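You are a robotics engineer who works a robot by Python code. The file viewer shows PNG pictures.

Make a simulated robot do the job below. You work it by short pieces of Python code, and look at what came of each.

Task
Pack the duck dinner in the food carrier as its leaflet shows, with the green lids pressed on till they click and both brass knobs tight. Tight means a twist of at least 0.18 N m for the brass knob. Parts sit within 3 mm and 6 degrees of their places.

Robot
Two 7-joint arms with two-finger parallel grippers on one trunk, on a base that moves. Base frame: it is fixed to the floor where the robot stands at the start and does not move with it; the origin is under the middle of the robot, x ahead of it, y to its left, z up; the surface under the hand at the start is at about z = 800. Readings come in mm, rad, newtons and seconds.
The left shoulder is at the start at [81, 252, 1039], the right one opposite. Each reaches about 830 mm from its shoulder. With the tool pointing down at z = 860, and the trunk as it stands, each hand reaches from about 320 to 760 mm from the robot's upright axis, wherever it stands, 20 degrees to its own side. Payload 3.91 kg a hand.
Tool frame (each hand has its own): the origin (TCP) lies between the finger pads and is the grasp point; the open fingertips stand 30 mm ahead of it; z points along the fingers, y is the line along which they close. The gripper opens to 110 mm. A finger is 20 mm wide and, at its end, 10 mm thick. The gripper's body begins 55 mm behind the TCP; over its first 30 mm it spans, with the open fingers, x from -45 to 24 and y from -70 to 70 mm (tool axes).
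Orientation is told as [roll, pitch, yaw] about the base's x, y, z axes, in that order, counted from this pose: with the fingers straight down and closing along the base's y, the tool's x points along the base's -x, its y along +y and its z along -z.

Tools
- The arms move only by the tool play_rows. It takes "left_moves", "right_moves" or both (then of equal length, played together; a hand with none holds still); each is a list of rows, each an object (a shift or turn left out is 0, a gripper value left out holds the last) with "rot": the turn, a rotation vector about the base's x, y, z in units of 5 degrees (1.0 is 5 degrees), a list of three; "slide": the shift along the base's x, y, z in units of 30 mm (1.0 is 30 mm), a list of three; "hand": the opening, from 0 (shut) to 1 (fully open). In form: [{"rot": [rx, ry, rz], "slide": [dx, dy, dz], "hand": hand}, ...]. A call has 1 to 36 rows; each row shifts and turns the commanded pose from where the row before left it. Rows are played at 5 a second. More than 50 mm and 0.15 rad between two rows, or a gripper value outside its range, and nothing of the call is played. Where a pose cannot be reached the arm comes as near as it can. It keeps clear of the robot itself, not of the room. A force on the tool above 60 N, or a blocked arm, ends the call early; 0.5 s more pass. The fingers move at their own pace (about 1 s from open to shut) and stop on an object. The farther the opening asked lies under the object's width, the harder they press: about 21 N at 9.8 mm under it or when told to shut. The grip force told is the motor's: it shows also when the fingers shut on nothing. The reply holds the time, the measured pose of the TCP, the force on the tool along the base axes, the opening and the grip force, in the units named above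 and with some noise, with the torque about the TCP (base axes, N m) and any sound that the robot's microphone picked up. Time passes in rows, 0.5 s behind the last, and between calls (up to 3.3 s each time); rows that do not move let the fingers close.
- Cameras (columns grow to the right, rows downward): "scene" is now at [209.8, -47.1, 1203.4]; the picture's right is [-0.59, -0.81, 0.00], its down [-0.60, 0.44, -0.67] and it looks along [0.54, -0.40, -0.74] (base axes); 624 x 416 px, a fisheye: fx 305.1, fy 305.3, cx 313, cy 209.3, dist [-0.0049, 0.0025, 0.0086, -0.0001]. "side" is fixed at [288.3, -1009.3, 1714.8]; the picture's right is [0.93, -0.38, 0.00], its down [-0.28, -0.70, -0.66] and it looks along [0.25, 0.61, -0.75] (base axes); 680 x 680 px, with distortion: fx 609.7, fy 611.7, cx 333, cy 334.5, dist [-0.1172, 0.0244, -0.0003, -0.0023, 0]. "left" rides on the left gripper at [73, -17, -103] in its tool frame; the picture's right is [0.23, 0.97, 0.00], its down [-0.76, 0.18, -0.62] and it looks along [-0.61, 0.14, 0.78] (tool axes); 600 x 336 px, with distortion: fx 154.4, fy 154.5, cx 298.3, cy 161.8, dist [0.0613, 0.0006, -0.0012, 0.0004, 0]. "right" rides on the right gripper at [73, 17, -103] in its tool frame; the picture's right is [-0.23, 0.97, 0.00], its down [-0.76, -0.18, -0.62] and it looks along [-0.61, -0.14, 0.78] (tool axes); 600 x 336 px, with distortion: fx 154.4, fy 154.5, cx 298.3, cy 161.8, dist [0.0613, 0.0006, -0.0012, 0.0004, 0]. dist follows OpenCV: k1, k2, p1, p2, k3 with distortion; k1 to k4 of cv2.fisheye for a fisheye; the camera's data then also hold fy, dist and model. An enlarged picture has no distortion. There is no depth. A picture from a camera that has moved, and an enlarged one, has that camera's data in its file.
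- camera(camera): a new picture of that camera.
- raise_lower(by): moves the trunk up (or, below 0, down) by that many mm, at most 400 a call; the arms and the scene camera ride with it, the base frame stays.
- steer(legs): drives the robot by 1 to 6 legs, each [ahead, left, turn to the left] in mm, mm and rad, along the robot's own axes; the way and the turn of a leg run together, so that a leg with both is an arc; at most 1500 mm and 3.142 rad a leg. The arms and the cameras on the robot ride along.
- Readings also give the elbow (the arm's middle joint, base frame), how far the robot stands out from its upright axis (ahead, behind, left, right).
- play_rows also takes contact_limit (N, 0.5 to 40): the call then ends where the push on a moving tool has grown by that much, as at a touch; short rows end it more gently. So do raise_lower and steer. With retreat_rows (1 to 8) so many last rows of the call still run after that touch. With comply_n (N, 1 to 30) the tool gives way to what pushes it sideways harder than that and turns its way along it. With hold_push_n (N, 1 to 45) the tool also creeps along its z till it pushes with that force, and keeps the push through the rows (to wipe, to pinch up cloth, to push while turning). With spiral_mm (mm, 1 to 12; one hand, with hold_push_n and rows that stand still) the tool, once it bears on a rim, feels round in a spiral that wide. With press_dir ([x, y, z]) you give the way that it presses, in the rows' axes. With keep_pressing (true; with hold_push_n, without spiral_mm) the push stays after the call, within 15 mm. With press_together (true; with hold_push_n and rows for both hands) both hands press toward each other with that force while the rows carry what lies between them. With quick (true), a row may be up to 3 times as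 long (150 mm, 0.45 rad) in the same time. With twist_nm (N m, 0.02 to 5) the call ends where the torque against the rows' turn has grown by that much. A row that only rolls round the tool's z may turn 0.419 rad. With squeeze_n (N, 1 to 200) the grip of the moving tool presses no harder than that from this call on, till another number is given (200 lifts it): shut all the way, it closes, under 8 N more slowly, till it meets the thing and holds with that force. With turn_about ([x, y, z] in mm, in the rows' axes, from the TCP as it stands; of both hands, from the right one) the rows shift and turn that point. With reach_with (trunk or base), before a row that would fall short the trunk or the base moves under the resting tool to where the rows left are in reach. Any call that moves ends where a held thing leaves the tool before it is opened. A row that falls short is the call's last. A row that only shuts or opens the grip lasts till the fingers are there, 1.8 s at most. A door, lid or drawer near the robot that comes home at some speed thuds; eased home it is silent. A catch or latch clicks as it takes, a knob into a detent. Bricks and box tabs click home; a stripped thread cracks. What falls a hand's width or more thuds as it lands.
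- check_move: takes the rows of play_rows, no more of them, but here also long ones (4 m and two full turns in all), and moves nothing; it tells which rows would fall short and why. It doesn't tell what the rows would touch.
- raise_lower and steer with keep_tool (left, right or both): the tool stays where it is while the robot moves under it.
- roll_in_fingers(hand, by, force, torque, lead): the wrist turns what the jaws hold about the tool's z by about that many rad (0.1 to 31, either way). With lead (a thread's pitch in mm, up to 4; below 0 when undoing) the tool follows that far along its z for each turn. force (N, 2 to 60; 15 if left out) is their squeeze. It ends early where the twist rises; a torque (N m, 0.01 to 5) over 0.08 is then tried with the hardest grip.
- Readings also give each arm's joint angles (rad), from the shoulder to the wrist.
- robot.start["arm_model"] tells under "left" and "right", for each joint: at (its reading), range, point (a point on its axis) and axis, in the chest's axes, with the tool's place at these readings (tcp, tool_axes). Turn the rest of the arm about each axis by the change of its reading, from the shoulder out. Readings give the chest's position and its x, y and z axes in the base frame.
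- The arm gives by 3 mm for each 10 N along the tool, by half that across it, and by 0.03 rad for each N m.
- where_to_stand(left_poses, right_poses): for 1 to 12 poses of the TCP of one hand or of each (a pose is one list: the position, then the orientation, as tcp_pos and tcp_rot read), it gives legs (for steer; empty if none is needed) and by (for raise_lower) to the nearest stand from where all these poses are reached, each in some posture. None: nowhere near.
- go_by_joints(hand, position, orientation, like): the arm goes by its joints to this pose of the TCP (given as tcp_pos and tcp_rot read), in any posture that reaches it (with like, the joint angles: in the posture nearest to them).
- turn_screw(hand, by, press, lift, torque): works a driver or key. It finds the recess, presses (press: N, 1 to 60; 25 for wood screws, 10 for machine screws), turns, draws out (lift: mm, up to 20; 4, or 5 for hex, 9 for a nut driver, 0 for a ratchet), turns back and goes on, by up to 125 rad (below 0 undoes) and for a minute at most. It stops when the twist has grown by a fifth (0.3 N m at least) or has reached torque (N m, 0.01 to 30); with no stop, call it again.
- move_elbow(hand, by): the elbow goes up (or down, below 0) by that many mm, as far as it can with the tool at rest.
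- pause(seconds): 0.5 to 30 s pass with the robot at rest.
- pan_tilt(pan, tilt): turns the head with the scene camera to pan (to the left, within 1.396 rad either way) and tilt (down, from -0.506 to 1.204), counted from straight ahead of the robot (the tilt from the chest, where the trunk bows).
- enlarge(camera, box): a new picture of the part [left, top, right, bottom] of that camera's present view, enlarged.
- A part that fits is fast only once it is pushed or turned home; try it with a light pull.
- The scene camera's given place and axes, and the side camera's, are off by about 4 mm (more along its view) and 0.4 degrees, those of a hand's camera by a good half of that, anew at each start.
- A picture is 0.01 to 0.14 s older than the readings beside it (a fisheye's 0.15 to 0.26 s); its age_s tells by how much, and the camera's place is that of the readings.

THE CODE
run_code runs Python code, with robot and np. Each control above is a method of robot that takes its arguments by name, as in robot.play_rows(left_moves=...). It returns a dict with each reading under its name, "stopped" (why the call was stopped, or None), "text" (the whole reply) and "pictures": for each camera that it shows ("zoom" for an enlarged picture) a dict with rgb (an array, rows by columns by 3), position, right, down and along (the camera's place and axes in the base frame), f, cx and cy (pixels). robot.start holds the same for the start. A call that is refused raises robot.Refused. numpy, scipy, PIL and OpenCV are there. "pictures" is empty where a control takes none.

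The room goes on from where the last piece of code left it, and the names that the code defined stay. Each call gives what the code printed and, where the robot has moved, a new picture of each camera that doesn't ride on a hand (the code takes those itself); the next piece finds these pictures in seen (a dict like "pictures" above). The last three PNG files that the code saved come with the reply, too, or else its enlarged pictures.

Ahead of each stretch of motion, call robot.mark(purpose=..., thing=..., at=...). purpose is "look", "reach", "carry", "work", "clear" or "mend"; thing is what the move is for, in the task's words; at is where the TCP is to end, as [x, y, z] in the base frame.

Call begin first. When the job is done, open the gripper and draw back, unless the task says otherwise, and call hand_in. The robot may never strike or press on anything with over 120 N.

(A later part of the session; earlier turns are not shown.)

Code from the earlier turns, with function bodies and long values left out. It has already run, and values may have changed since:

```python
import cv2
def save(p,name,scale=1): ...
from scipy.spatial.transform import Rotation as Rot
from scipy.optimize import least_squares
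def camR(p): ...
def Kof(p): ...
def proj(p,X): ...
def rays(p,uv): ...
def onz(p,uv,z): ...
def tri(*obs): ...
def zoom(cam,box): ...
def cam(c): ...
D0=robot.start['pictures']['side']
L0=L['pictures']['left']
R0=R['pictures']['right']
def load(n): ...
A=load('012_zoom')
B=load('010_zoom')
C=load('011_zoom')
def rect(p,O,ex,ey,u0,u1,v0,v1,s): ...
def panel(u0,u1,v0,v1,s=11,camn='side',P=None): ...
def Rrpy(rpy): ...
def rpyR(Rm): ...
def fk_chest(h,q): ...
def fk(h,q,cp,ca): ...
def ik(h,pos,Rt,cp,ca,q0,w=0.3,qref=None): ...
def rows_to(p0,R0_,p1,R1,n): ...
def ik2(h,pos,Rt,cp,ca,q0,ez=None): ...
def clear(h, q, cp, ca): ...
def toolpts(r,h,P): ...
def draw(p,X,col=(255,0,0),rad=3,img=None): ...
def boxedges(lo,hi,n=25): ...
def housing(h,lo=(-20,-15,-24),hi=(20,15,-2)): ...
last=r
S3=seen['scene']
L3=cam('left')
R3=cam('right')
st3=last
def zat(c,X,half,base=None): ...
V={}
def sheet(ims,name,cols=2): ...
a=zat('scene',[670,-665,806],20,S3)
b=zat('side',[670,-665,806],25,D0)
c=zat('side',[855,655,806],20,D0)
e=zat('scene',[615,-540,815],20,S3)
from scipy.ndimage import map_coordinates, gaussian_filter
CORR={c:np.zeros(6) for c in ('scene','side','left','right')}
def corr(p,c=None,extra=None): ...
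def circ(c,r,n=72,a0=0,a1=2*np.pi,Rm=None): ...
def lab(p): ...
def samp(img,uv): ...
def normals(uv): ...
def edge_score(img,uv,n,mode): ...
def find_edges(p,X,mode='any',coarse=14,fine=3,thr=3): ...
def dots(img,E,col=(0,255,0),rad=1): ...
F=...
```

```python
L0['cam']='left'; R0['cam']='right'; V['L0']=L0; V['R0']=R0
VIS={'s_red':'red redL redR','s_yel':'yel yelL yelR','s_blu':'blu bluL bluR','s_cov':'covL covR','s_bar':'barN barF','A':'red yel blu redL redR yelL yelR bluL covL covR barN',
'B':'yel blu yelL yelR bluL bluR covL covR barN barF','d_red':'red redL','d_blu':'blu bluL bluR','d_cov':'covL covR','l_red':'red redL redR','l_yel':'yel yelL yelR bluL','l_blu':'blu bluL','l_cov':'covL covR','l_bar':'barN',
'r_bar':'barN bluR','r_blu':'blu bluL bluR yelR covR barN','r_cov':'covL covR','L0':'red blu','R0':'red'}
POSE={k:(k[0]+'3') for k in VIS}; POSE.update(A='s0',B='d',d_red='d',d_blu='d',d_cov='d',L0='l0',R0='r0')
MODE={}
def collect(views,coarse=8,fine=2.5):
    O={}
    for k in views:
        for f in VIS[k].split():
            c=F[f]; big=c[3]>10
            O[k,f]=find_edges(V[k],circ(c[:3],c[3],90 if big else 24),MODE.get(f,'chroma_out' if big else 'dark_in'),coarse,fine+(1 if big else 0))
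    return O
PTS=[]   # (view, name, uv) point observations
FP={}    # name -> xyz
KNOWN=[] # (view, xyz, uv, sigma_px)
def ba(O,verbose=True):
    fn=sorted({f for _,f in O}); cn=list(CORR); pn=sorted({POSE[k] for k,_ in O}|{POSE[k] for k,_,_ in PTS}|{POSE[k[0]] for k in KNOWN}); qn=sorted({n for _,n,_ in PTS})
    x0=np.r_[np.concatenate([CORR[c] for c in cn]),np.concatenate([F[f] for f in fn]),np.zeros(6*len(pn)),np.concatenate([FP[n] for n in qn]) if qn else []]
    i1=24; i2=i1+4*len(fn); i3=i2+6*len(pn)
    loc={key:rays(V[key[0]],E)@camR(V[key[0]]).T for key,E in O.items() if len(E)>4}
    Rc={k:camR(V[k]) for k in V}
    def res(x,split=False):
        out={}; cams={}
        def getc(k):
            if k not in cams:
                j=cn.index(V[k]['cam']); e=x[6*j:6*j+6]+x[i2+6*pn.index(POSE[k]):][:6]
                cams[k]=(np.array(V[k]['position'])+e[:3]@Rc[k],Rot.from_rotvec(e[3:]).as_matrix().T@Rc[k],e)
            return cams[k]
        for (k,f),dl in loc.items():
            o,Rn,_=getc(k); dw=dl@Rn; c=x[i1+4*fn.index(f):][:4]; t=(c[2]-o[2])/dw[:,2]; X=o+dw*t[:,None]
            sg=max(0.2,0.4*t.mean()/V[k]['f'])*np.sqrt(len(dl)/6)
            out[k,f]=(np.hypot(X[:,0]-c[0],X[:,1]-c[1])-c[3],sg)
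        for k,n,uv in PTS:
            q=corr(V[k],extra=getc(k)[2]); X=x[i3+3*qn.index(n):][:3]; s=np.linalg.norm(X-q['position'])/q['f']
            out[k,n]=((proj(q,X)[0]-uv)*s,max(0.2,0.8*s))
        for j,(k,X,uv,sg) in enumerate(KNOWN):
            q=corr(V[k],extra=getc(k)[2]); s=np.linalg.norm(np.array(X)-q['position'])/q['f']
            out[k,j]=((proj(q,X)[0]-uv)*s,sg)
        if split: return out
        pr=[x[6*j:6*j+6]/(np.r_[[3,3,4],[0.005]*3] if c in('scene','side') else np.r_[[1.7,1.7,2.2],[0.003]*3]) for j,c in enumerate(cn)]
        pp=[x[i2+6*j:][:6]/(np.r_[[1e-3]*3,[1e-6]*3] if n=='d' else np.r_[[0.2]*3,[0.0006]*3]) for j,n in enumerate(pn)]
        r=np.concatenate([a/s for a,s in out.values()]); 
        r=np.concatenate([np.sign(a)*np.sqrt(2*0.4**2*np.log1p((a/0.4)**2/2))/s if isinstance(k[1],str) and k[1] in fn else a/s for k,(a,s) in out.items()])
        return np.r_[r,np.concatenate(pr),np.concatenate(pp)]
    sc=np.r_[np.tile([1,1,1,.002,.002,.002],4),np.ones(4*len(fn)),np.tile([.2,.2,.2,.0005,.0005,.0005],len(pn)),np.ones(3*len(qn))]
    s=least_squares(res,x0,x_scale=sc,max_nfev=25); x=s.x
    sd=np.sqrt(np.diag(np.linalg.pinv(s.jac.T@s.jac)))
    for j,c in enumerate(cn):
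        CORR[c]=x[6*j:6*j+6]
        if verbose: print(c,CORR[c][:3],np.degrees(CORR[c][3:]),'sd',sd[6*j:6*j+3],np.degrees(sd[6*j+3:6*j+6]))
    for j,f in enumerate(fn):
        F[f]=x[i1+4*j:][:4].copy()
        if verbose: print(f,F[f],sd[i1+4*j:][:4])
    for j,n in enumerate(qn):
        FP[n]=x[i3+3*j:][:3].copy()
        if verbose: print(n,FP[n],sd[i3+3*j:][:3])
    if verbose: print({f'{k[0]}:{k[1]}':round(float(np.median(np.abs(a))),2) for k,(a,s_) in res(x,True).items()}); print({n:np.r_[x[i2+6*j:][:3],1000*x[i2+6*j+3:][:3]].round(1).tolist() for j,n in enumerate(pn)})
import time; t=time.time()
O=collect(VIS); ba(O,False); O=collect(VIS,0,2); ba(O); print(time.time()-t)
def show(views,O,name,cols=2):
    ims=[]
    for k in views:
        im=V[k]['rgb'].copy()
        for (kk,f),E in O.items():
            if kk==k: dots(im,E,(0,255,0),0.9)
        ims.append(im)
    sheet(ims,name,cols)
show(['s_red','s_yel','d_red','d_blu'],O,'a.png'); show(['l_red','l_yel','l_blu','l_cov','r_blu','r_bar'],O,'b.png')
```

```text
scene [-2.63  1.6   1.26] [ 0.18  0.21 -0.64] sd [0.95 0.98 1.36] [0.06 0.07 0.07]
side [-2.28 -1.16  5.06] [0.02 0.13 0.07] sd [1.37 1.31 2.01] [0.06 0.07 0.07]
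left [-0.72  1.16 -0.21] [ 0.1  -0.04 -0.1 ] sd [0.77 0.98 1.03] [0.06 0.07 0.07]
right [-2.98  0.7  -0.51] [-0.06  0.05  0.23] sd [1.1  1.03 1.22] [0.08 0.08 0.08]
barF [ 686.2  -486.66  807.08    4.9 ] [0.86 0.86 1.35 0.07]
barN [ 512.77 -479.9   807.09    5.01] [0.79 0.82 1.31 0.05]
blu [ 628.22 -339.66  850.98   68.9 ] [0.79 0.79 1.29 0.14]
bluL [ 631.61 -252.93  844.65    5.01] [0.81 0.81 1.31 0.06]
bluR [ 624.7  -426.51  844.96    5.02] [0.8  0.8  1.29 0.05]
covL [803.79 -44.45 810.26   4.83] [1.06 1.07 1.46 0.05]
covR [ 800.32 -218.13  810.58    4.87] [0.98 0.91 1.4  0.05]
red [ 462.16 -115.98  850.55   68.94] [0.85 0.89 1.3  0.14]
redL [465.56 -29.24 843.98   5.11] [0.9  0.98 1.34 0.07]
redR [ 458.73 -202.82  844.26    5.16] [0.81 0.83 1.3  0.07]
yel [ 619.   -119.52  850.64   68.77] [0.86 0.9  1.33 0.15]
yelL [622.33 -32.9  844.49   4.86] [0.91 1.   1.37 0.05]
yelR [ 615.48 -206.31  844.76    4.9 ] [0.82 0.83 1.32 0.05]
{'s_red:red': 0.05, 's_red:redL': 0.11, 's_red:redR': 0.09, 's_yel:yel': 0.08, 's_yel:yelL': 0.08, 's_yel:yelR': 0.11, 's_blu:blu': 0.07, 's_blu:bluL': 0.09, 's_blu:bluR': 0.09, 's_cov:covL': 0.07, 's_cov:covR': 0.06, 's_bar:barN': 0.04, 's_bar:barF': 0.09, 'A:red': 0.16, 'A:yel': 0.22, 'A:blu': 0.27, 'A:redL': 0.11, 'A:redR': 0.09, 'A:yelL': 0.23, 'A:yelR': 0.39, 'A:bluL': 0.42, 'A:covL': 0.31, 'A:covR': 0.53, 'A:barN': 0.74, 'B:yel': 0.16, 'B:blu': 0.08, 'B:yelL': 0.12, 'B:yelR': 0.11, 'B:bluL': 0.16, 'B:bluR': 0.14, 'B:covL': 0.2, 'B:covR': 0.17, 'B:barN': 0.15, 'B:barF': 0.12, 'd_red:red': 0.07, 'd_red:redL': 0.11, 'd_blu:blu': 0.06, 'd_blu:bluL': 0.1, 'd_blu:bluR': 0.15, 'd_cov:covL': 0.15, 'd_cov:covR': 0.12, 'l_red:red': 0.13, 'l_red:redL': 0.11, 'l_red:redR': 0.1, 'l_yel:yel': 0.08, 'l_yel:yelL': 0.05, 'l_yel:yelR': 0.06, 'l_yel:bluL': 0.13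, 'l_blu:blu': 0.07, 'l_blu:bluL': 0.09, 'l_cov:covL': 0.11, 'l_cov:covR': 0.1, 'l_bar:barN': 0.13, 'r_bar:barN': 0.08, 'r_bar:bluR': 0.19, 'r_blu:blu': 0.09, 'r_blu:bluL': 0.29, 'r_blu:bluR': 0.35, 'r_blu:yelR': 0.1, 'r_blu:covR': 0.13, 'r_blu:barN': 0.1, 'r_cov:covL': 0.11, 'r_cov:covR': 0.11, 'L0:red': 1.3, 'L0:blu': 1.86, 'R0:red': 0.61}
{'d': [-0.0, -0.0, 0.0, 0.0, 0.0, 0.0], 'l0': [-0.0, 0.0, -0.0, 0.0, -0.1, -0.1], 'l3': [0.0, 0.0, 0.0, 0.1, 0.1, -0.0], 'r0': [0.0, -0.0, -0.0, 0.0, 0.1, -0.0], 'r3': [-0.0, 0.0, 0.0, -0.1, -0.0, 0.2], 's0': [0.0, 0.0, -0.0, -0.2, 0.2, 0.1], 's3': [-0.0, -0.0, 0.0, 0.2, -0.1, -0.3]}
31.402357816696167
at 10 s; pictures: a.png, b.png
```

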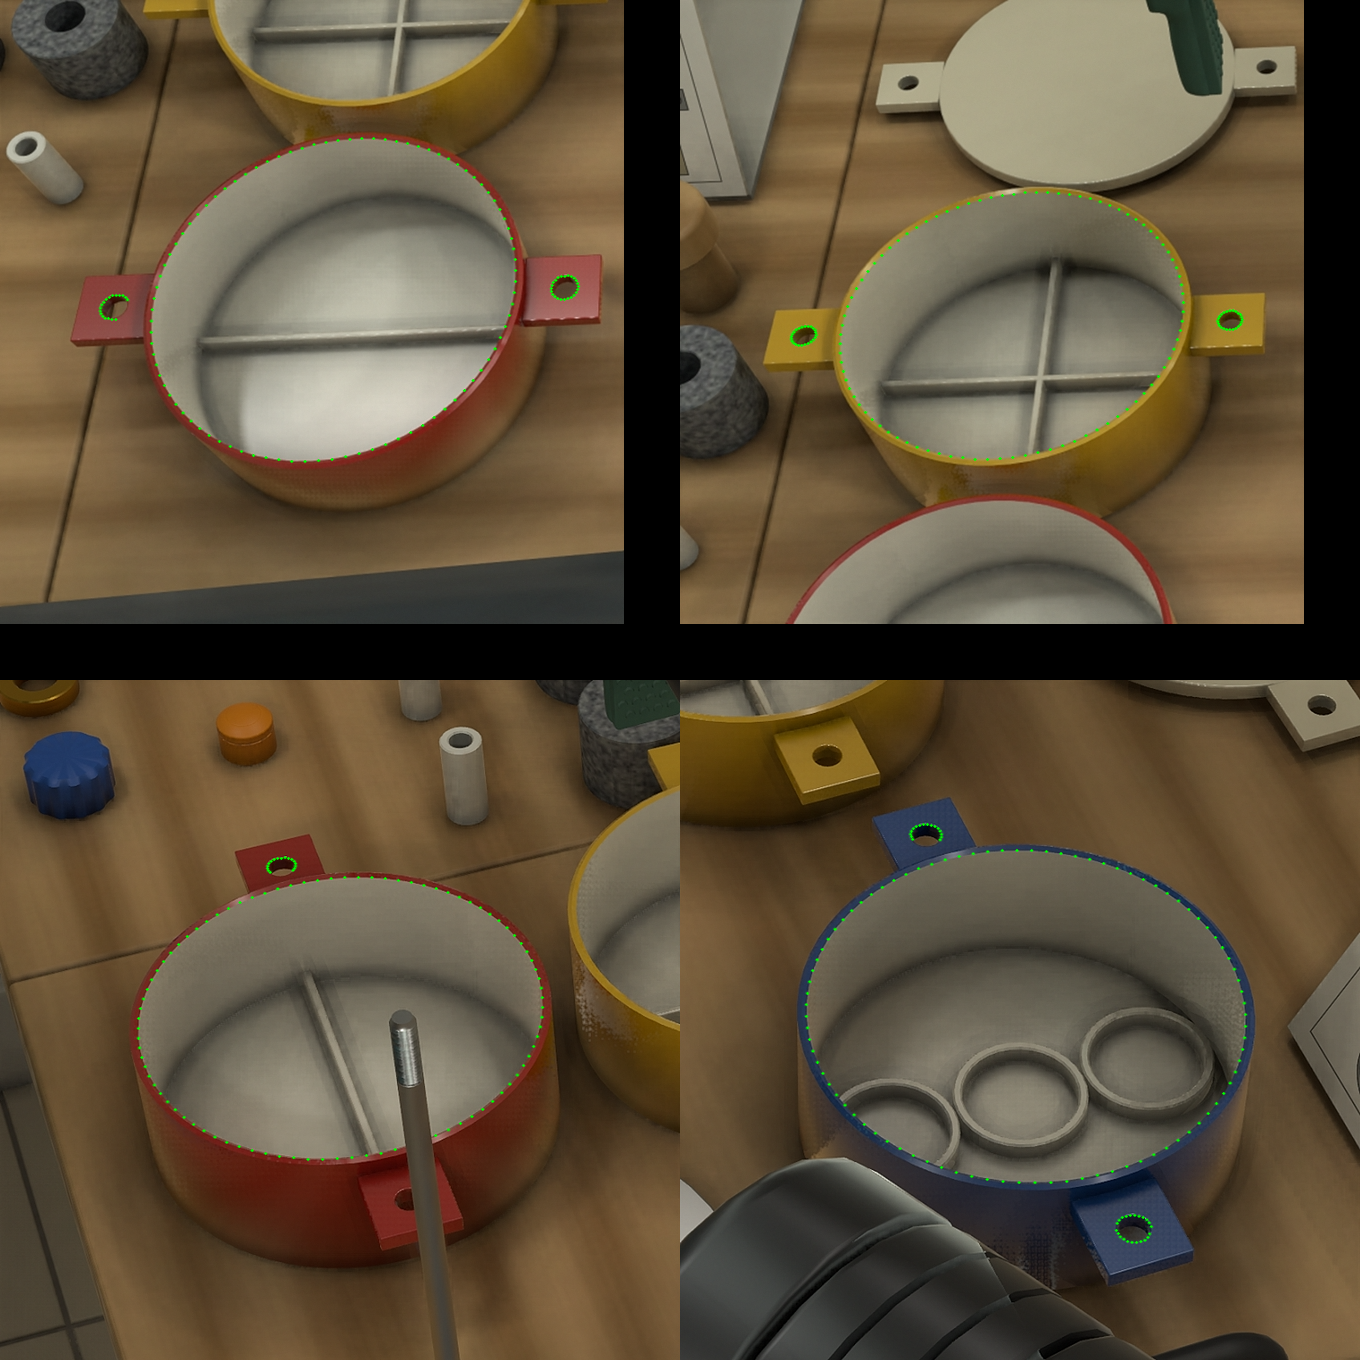

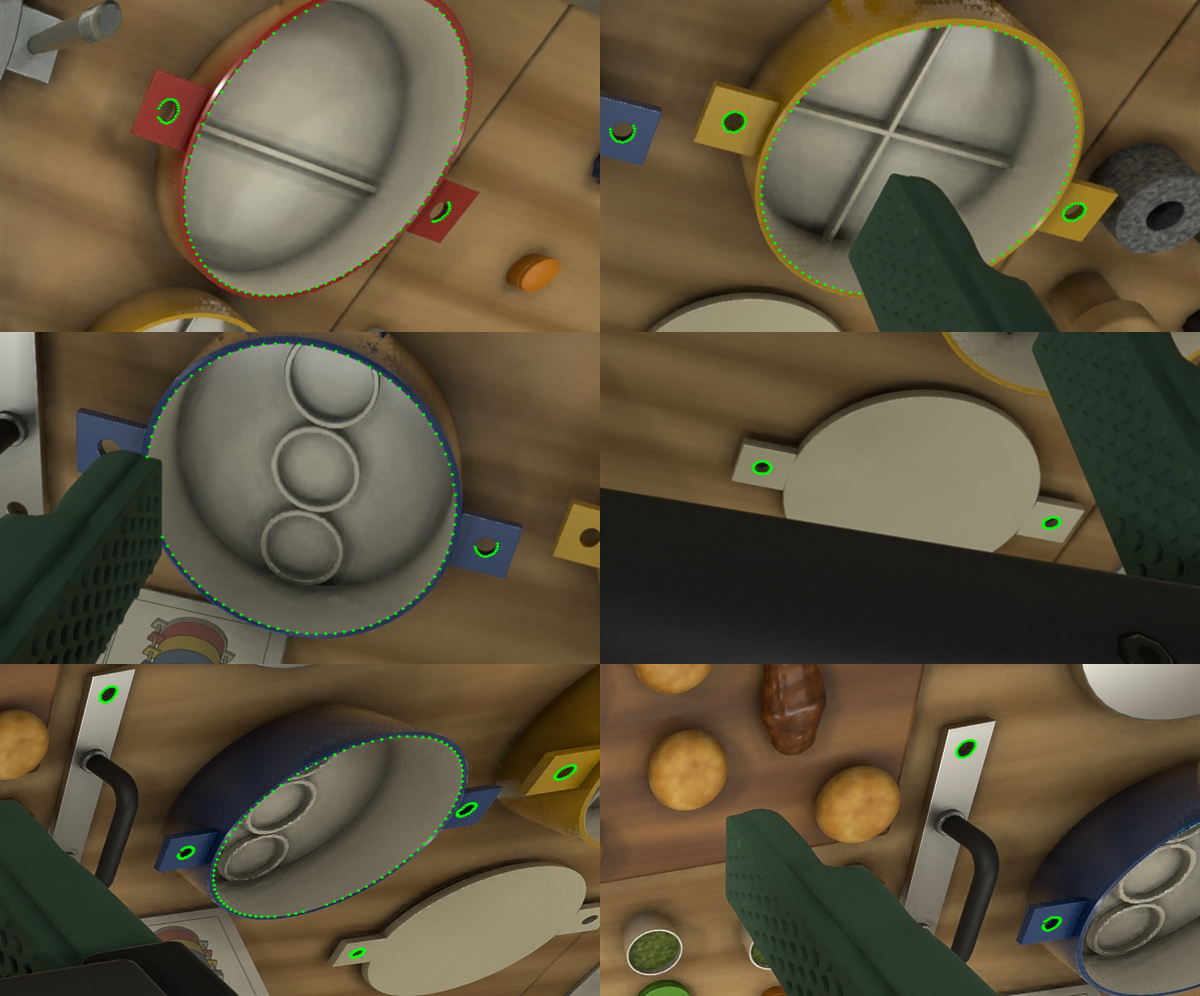

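```python
from scipy.spatial.transform import Slerp
from scipy.interpolate import PchipInterpolator
def pose(h,r=None):
    r=r or last; return np.array(r[h+'_tcp_pos'],float),Rrpy(r[h+'_tcp_rot'])
def Y(deg,tilt=None):
    Rm=Rrpy([0,0,np.radians(deg)])
    return Rm if tilt is None else Rot.from_rotvec(np.radians(tilt)).as_matrix()@Rm
def plan(h,wps,v=40,w=0.12,n=None,start=None,blend=25,hand0=None,nmin=2):
    """wps: list of (pos, R or None, hand or None). Returns rows on a rounded path with eased ends."""
    p0,R0_=start or pose(h); g0=last[h+'_width']/110 if hand0 is None else hand0
    P=[p0];Rs=[R0_];G=[g0]; useg=any(len(x)>2 and x[2] is not None for x in wps)
    for x in wps:
        P.append(np.array(x[0],float)); Rs.append(x[1] if len(x)>1 and x[1] is not None else Rs[-1]); G.append(x[2] if len(x)>2 and x[2] is not None else G[-1])
    P=np.array(P); RR=Rot.from_matrix(np.array(Rs))
    seg=[max(np.linalg.norm(P[i+1]-P[i]),(RR[i+1]*RR[i].inv()).magnitude()*v/w,1e-3) for i in range(len(P)-1)]
    S=np.r_[0,np.cumsum(seg)]; T=S[-1]; sl=Slerp(S,RR)
    n=n or max(nmin,int(np.ceil(T/v+1.5)))
    ramp=min(2.,n/2.); t=np.linspace(0,n,n*20+1); vel=np.minimum(1,np.minimum(t,n-t)/ramp+0.15); s=np.r_[0,np.cumsum((vel[1:]+vel[:-1])/2)]; s=(s/s[-1]*T)[::20]
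    def at(si):
        b=min(blend,si,T-si); ss=np.linspace(si-b,si+b,21)
        return np.array([np.interp(ss,S,P[:,k]).mean() for k in range(3)])
    Q=np.array([at(si) for si in s]); QR=sl(np.clip(s,0,T)); g=np.interp(s,S,G)
    rows=[]
    for i in range(n):
        row=dict(slide=((Q[i+1]-Q[i])/30).tolist(),rot=(np.degrees((QR[i+1]*QR[i].inv()).as_rotvec())/5).tolist())
        if useg: row['hand']=float(np.clip(g[i+1],0,1))
        rows.append(row)
    return rows
def rep(r,hs=('left','right')):
    s=f"t={r['time_s']} stopped={r['stopped']}"
    for h in hs:
        s+=f"\n {h}: pos {r[h+'_tcp_pos']} rpy° {np.degrees(r[h+'_tcp_rot']).round(2)} F {r[h+'_contact_force']} M {r[h+'_moment']} w {r[h+'_width']} g {r[h+'_grip_force']} elbow {r[h+'_elbow']} q {r[h+'_joint angles']}"
    known=set(robot.start)|{'stopped','text','pictures'}
    for k in r:
        if k not in known: s+=f"\n {k}: {r[k]}"
    extra=[l for l in r['text'].split('\n') if l.split(':')[0] not in r]
    if extra: s+='\n TEXT '+' | '.join(extra)
    print(s)
def play(left=None,right=None,quiet=False,**kw):
    global last
    if left and right:
        n=max(len(left),len(right)); left=left+[{}]*(n-len(left)); right=right+[{}]*(n-len(right))
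    a={}
    if left: a['left_moves']=left
    if right: a['right_moves']=right
    r=robot.play_rows(**a,**kw); last=r
    if not quiet: rep(r,[h for h,m in (('left',left),('right',right)) if m])
    return r
def potframe(k):
    a,b=np.array(F[k+'L'][:2]),np.array(F[k+'R'][:2]); u=(a-b)/np.linalg.norm(a-b); return (a+b)/2,np.degrees(np.arctan2(-u[0],u[1]))
def dirv(deg): return np.array([np.cos(np.radians(deg)),np.sin(np.radians(deg))])
c,a=potframe('red'); g=c-70*dirv(a); print(c,a,g)
rows=plan('left',[([430,-150,1040],Y(-65),0.5),([*g,960],Y(a-90),0.3),([*g,895],Y(a-90),0.3)])
print(len(rows),robot.check_move(left_moves=rows)['text'])
robot.mark(purpose='reach',thing='red pot',at=[*g,848])
r=play(left=rows); print(clear('left',r['left_joint angles'],r['chest position'],r['chest axes']))
L4=cam('left'); save(L4,'l.png',2)
```

```text
[ 462.15 -116.03] -2.253837386225432 [ 392.2  -113.28]
17 every row is in reach
t=13.9 stopped=None
 left: pos [390.3, -114.2, 894.0] rpy° [  0.06   0.   -92.25] F [-0.5, 0.6, -0.4] M [-0.01, 0.04, -0.04] w 33.3 g 0.0 elbow [333.2, 189.7, 1104.0] q [1.583, 0.812, -1.574, 2.279, 1.22, -1.532, -0.136]
 left joints allow a turn about the tool's z of: [2.967, -3.316]
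{'fore': 176, 'body': 108, 'cam': 204, 'wrist': 131}
at 14 s; pictures: scene, side, l.png
```

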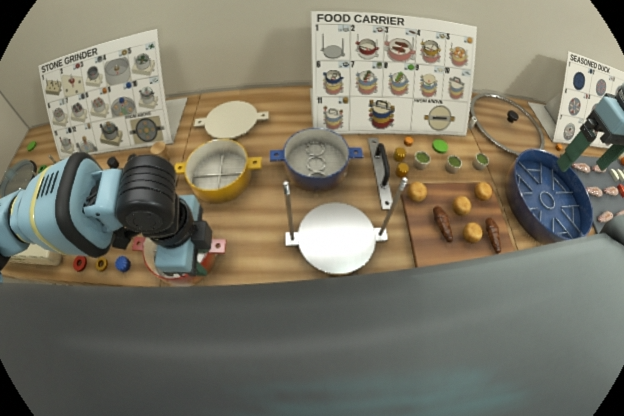

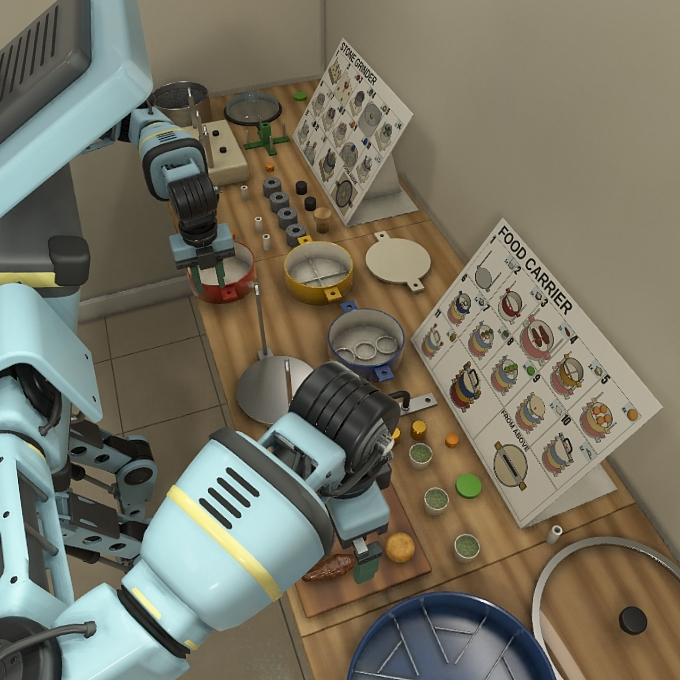

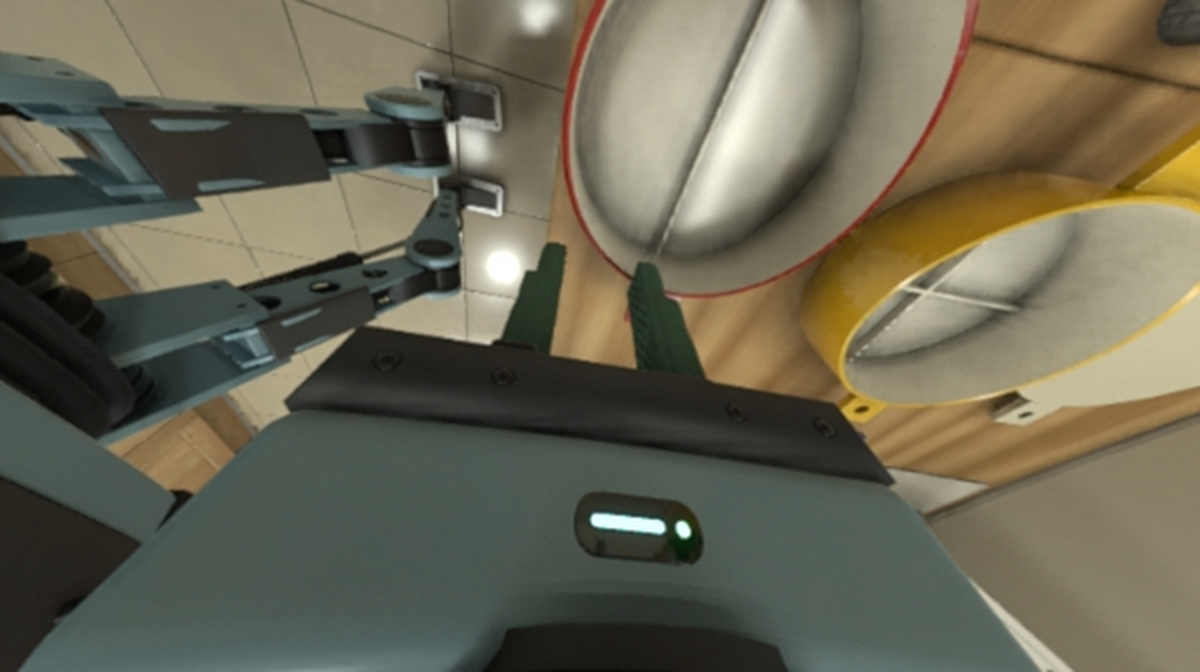

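```python
print(r['text'])
Q=np.array(st3['left_tcp_pos'])+np.cumsum([x['slide'] for x in rows],0)*30; print(Q)
S4=seen['scene']
V['d_red2']=zat('side',[420,-60,846],57,D0); V['s_red2']=zat('scene',[420,-60,846],56,S4)
V['l_red2']=zoom('left',[260,0,530,160]); V['l_red2']['cam']='left'
sheet([V['d_red2'],V['s_red2'],V['l_red2']],'s.png')
```

```text
time_s: 13.9
left_tcp_pos: [390.3, -114.2, 894.0]
left_tcp_rot: [0.001, 0.0, -1.61]
left_contact_force: [-0.5, 0.6, -0.4]
left_moment: [-0.01, 0.04, -0.04]
left_width: 33.3
left_grip_force: 0.0
left_joint angles: [1.583, 0.812, -1.574, 2.279, 1.22, -1.532, -0.136]
left_elbow: [333.2, 189.7, 1104.0]
right_tcp_pos: [401.0, -753.9, 1103.6]
right_tcp_rot: [-0.002, -0.003, 0.001]
right_contact_force: [0.6, 0.3, 0.6]
right_moment: [-0.01, -0.01, 0.03]
right_width: 110.0
right_grip_force: 0.0
right_joint angles: [0.579, 1.731, 0.0, 2.04, 1.81, -1.693, 0.466]
right_elbow: [114.9, -864.8, 1249.2]
left joints allow a turn about the tool's z of: [2.967, -3.316]
trunk travel left (down, up): [-450.0, 65.0]
robot x, y, heading: [45.3, -282.9, 0.002]
stands out: [400.0, 280.0, 536.0, 651.0]
chest position: [78.5, -283.9, 1197.4]
chest axes: [[0.935, 0.0014, -0.3545], [-0.0015, 1.0, 0.0], [0.3545, 0.0005, 0.935]]
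head pan, tilt: [-0.101, 1.051]
[[ 534.64 -285.24 1075.58]
 [ 524.86 -272.6  1072.26]
 [ 513.72 -258.19 1068.47]
 [ 502.57 -243.79 1064.68]
 [ 491.42 -229.38 1060.89]
 [ 480.28 -214.98 1057.1 ]
 [ 469.13 -200.58 1053.31]
 [ 457.99 -186.17 1049.52]
 [ 446.84 -171.77 1045.73]
 [ 435.71 -157.42 1041.78]
 [ 425.51 -145.68 1030.23]
 [ 416.24 -136.63 1010.88]
 [ 407.   -127.65  991.31]
 [ 397.77 -118.69  971.71]
 [ 392.46 -113.53  943.98]
 [ 392.2  -113.28  910.51]
 [ 392.2  -113.28  895.  ]]
at 14 s; pictures: s.png
```

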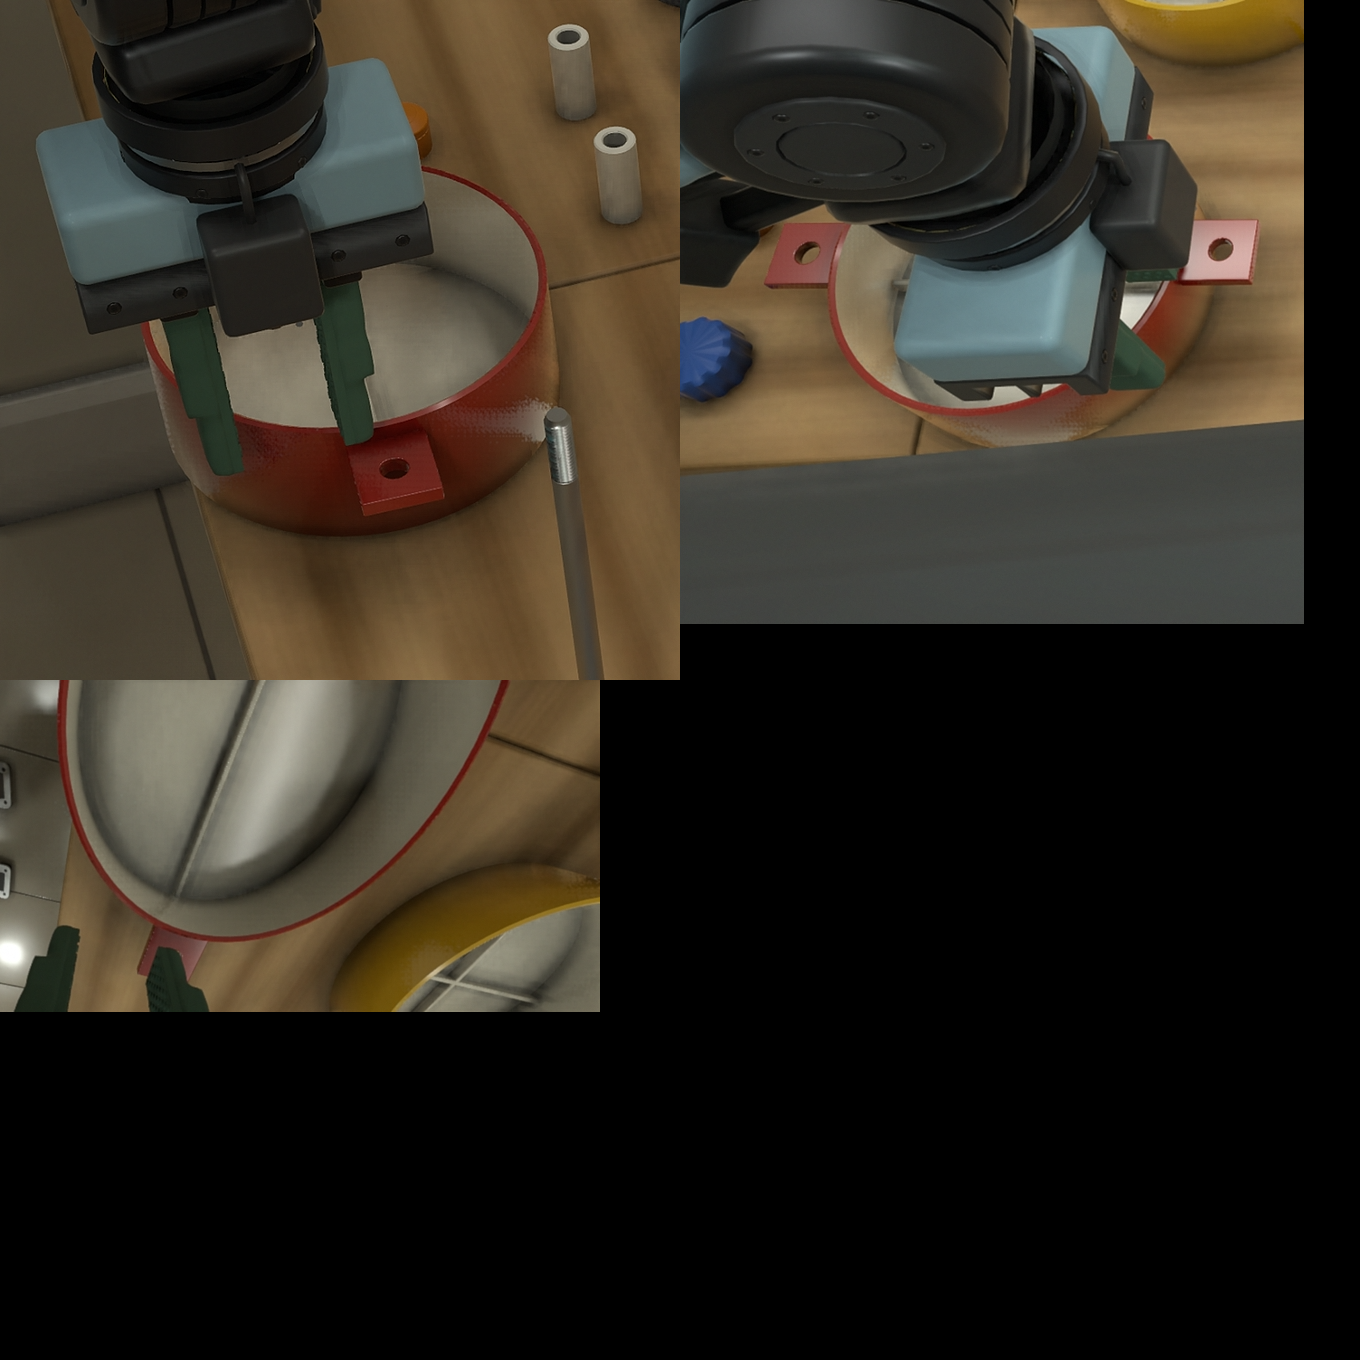

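```python
F['red_old']=F['red'].copy()
a_=onz(corr(V['s_red2']),(126,252),844.3); b_=onz(corr(V['s_red2']),(540,249),844.3); print(a_,b_,onz(corr(V['d_red2']),(394,467),844.3))
F['r2L']=np.r_[a_,5]; F['r2R']=np.r_[b_,5]; F['r2']=np.r_[(a_+b_)[:2]/2,850.7,68.9]
V['l_yel2']=zoom('left',[400,70,600,220]); V['l_yel2']['cam']='left'
new={'d_red2':'r2 r2R','s_red2':'r2 r2L r2R','l_red2':'r2','l_yel2':'yel yelR covR'}
VIS.update(new); POSE.update(d_red2='d',s_red2='s4',l_red2='l4',l_yel2='l4')
for k in ('L0','R0'):
    VIS.pop(k,None)
O={k:v for k,v in O.items() if k[0] not in('L0','R0')}
O.update(collect(new,10,3))
show(list(new),O,'a.png')
t=time.time(); ba(O); print(time.time()-t)
```

```text
[442.14  36.46 844.3 ] [ 428.23 -136.94  844.3 ] [ 423.11 -123.24  844.3 ]
code27:48: RuntimeWarning: invalid value encountered in sqrt
  sd=np.sqrt(np.diag(np.linalg.pinv(s.jac.T@s.jac)))
scene [-2.37  1.31  0.71] [ 0.06  0.2  -0.55] sd [0.72 0.85 1.05] [0.05 0.07 0.07]
side [-0.79  2.14  0.96] [0.06 0.18 0.2 ] sd [1.41 1.23 1.72] [0.05 0.06 0.07]
left [-3.06  1.9   0.92] [0.13 0.06 0.02] sd [0.45 0.78 0.88] [0.06 0.06 0.07]
right [-6.12  0.38  0.72] [-0.06 -0.02  0.32] sd [1.03 1.02 1.13] [0.08 0.08 0.08]
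barF [ 688.25 -489.38  803.9     4.93] [0.63 0.68 1.3  0.07]
barN [ 513.93 -482.24  803.99    5.04] [0.53 0.63 1.27 0.05]
blu [ 630.41 -341.4   847.95   69.28] [0.42 0.48 1.24 0.11]
bluL [ 634.03 -254.15  841.56    5.04] [0.38 0.41 1.26 0.06]
bluR [ 626.63 -428.78  841.96    5.06] [0.5  0.58 1.25 0.05]
covL [807.74 -44.54 806.8    4.87] [0.63 0.57 1.38 0.05]
covR [ 803.71 -219.43  807.23    4.89] [0.58 0.53 1.34 0.05]
r2 [434.9  -47.92 847.77  69.35] [0.37 0.42 1.24 0.16]
r2L [  680051.3    922773.51 -1434864.89    15392.25] [nan  0. nan  0.]
r2R [ 432.51 -132.17  830.97    5.47] [0.39 0.47 1.36 0.09]
red [ 463.87 -115.9   847.54   69.4 ] [0.34 0.39 1.24 0.12]
redL [467.5  -28.5  840.86   5.16] [0.38 0.43 1.26 0.07]
redR [ 460.11 -203.39  841.34    5.18] [0.34 0.39 1.25 0.07]
yel [ 621.74 -119.72  847.41   69.25] [0.36 0.37 1.26 0.12]
yelL [625.25 -32.51 841.35   4.9 ] [0.42 0.43 1.29 0.05]
yelR [ 617.96 -207.17  841.59    4.94] [0.35 0.38 1.25 0.05]
{'s_red:red': 0.05, 's_red:redL': 0.1, 's_red:redR': 0.11, 's_yel:yel': 0.1, 's_yel:yelL': 0.06, 's_yel:yelR': 0.12, 's_blu:blu': 0.06, 's_blu:bluL': 0.08, 's_blu:bluR': 0.08, 's_cov:covL': 0.07, 's_cov:covR': 0.06, 's_bar:barN': 0.06, 's_bar:barF': 0.1, 'A:red': 0.16, 'A:yel': 0.19, 'A:blu': 0.3, 'A:redL': 0.15, 'A:redR': 0.2, 'A:yelL': 0.21, 'A:yelR': 0.41, 'A:bluL': 0.47, 'A:covL': 0.56, 'A:covR': 0.45, 'A:barN': 0.74, 'B:yel': 0.19, 'B:blu': 0.1, 'B:yelL': 0.12, 'B:yelR': 0.1, 'B:bluL': 0.18, 'B:bluR': 0.14, 'B:covL': 0.21, 'B:covR': 0.16, 'B:barN': 0.15, 'B:barF': 0.12, 'd_red:red': 0.09, 'd_red:redL': 0.24, 'd_blu:blu': 0.06, 'd_blu:bluL': 0.08, 'd_blu:bluR': 0.14, 'd_cov:covL': 0.14, 'd_cov:covR': 0.12, 'l_red:red': 0.14, 'l_red:redL': 0.17, 'l_red:redR': 0.11, 'l_yel:yel': 0.13, 'l_yel:yelL': 0.06, 'l_yel:yelR': 0.09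, 'l_yel:bluL': 0.14, 'l_blu:blu': 0.09, 'l_blu:bluL': 0.11, 'l_cov:covL': 0.14, 'l_cov:covR': 0.11, 'l_bar:barN': 0.12, 'r_bar:barN': 0.09, 'r_bar:bluR': 0.17, 'r_blu:blu': 0.1, 'r_blu:bluL': 0.32, 'r_blu:bluR': 0.35, 'r_blu:yelR': 0.1, 'r_blu:covR': 0.14, 'r_blu:barN': 0.11, 'r_cov:covL': 0.12, 'r_cov:covR': 0.11, 'd_red2:r2': 0.96, 'd_red2:r2R': 0.3, 's_red2:r2': 0.07, 's_red2:r2L': 188.49, 's_red2:r2R': 0.1, 'l_red2:r2': 0.25, 'l_yel2:yel': 1.21, 'l_yel2:yelR': 1.97, 'l_yel2:covR': 0.43}
{'d': [-0.0, 0.0, 0.0, 0.0, 0.0, 0.0], 'l3': [0.1, -0.2, 0.3, 0.7, -1.2, 0.1], 'l4': [-0.1, 0.2, -0.3, -0.6, 1.3, -0.1], 'r3': [-0.1, 0.0, 0.0, -0.0, -0.0, 0.2], 's0': [-0.1, 0.0, 0.1, -0.3, 0.1, 0.2], 's3': [0.3, -0.2, 0.1, 1.3, 1.0, -0.1], 's4': [-0.2, 0.2, -0.1, -1.0, -1.1, -0.1]}
24.25427269935608
at 14 s; pictures: a.png
```

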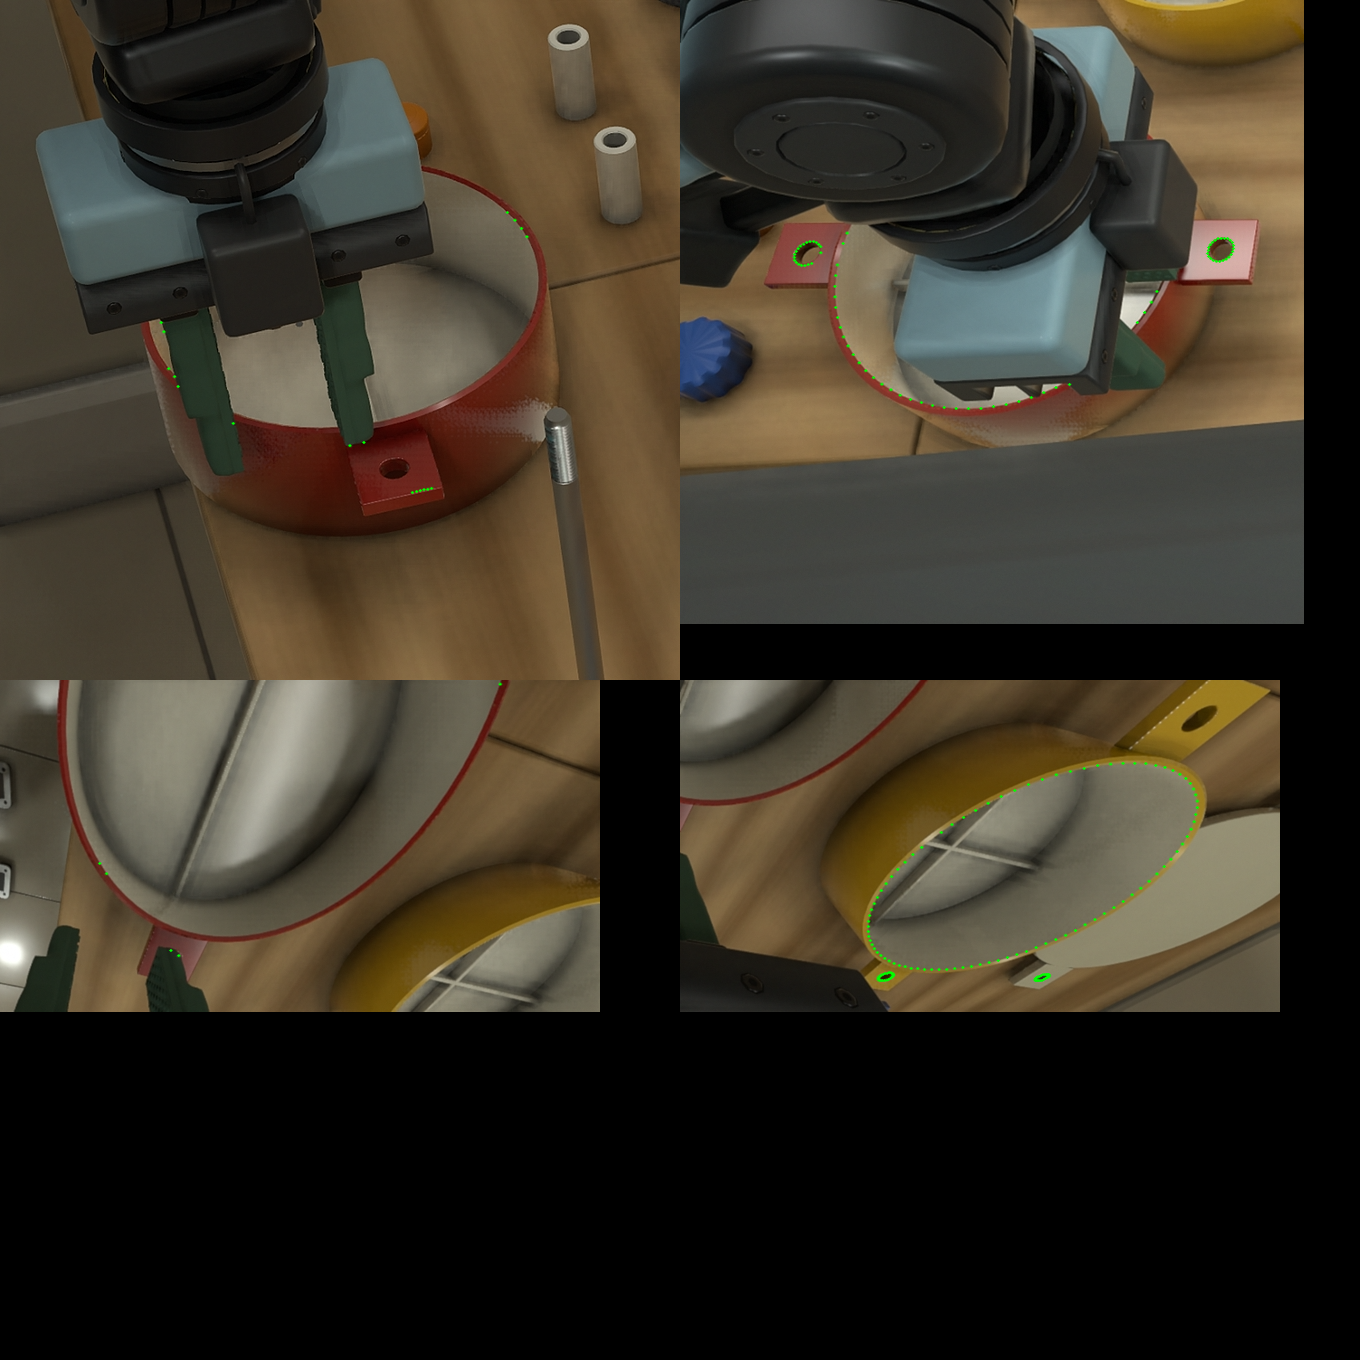

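```python
for k in new: VIS.pop(k)
O={k:v for k,v in O.items() if k[0] not in new}
r=robot.pause(seconds=1.0); last=r; rep(r,['left'])
V['d_red3']=zat('side',[420,-60,846],57,D0); V['s_red3']=zat('scene',[420,-60,846],56,S4)
V['l_red3']=zoom('left',[260,0,530,160]); V['l_red3']['cam']='left'
sheet([V['d_red3'],V['s_red3'],V['l_red3']],'s.png')
for k in ('d_red2','s_red2','l_red2','d_red3','s_red3','l_red3'): print(k,V[k]['age_s'],V[k]['position'],V[k]['along'],V[k]['f'],V[k]['cx'],V[k]['cy'])
```

```text
t=15.3 stopped=None
 left: pos [390.2, -114.0, 894.2] rpy° [  0.06   0.   -92.25] F [-0.3, -0.4, -0.3] M [0.03, 0.06, -0.05] w 33.3 g 0.0 elbow [333.2, 189.7, 1104.0] q [1.585, 0.812, -1.574, 2.279, 1.22, -1.532, -0.134]
 left_mean force: [-0.09, -0.26, -0.36]
 right_mean force: [0.17, -0.2, 0.25]
d_red2 0.081 [  288.3 -1009.3  1714.8] [ 0.25  0.61 -0.75] 3575.9 1008.4 715.3
s_red2 0.151 [ 201.8 -290.6 1351. ] [ 0.49 -0.05 -0.87] 1279.0 954.1 89.9
l_red2 0.029 [375.  -40.2 995.7] [ 0.12 -0.61 -0.78] 340.9 112.6 334.8
d_red3 0.079 [  288.3 -1009.3  1714.8] [ 0.25  0.61 -0.75] 3575.9 1008.4 715.3
s_red3 0.183 [ 201.8 -290.6 1351. ] [ 0.49 -0.05 -0.87] 1279.0 954.1 89.9
l_red3 0.027 [375.1 -40.2 995.8] [ 0.12 -0.61 -0.78] 340.9 112.6 334.8
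at 15 s; pictures: scene, side, s.png
```

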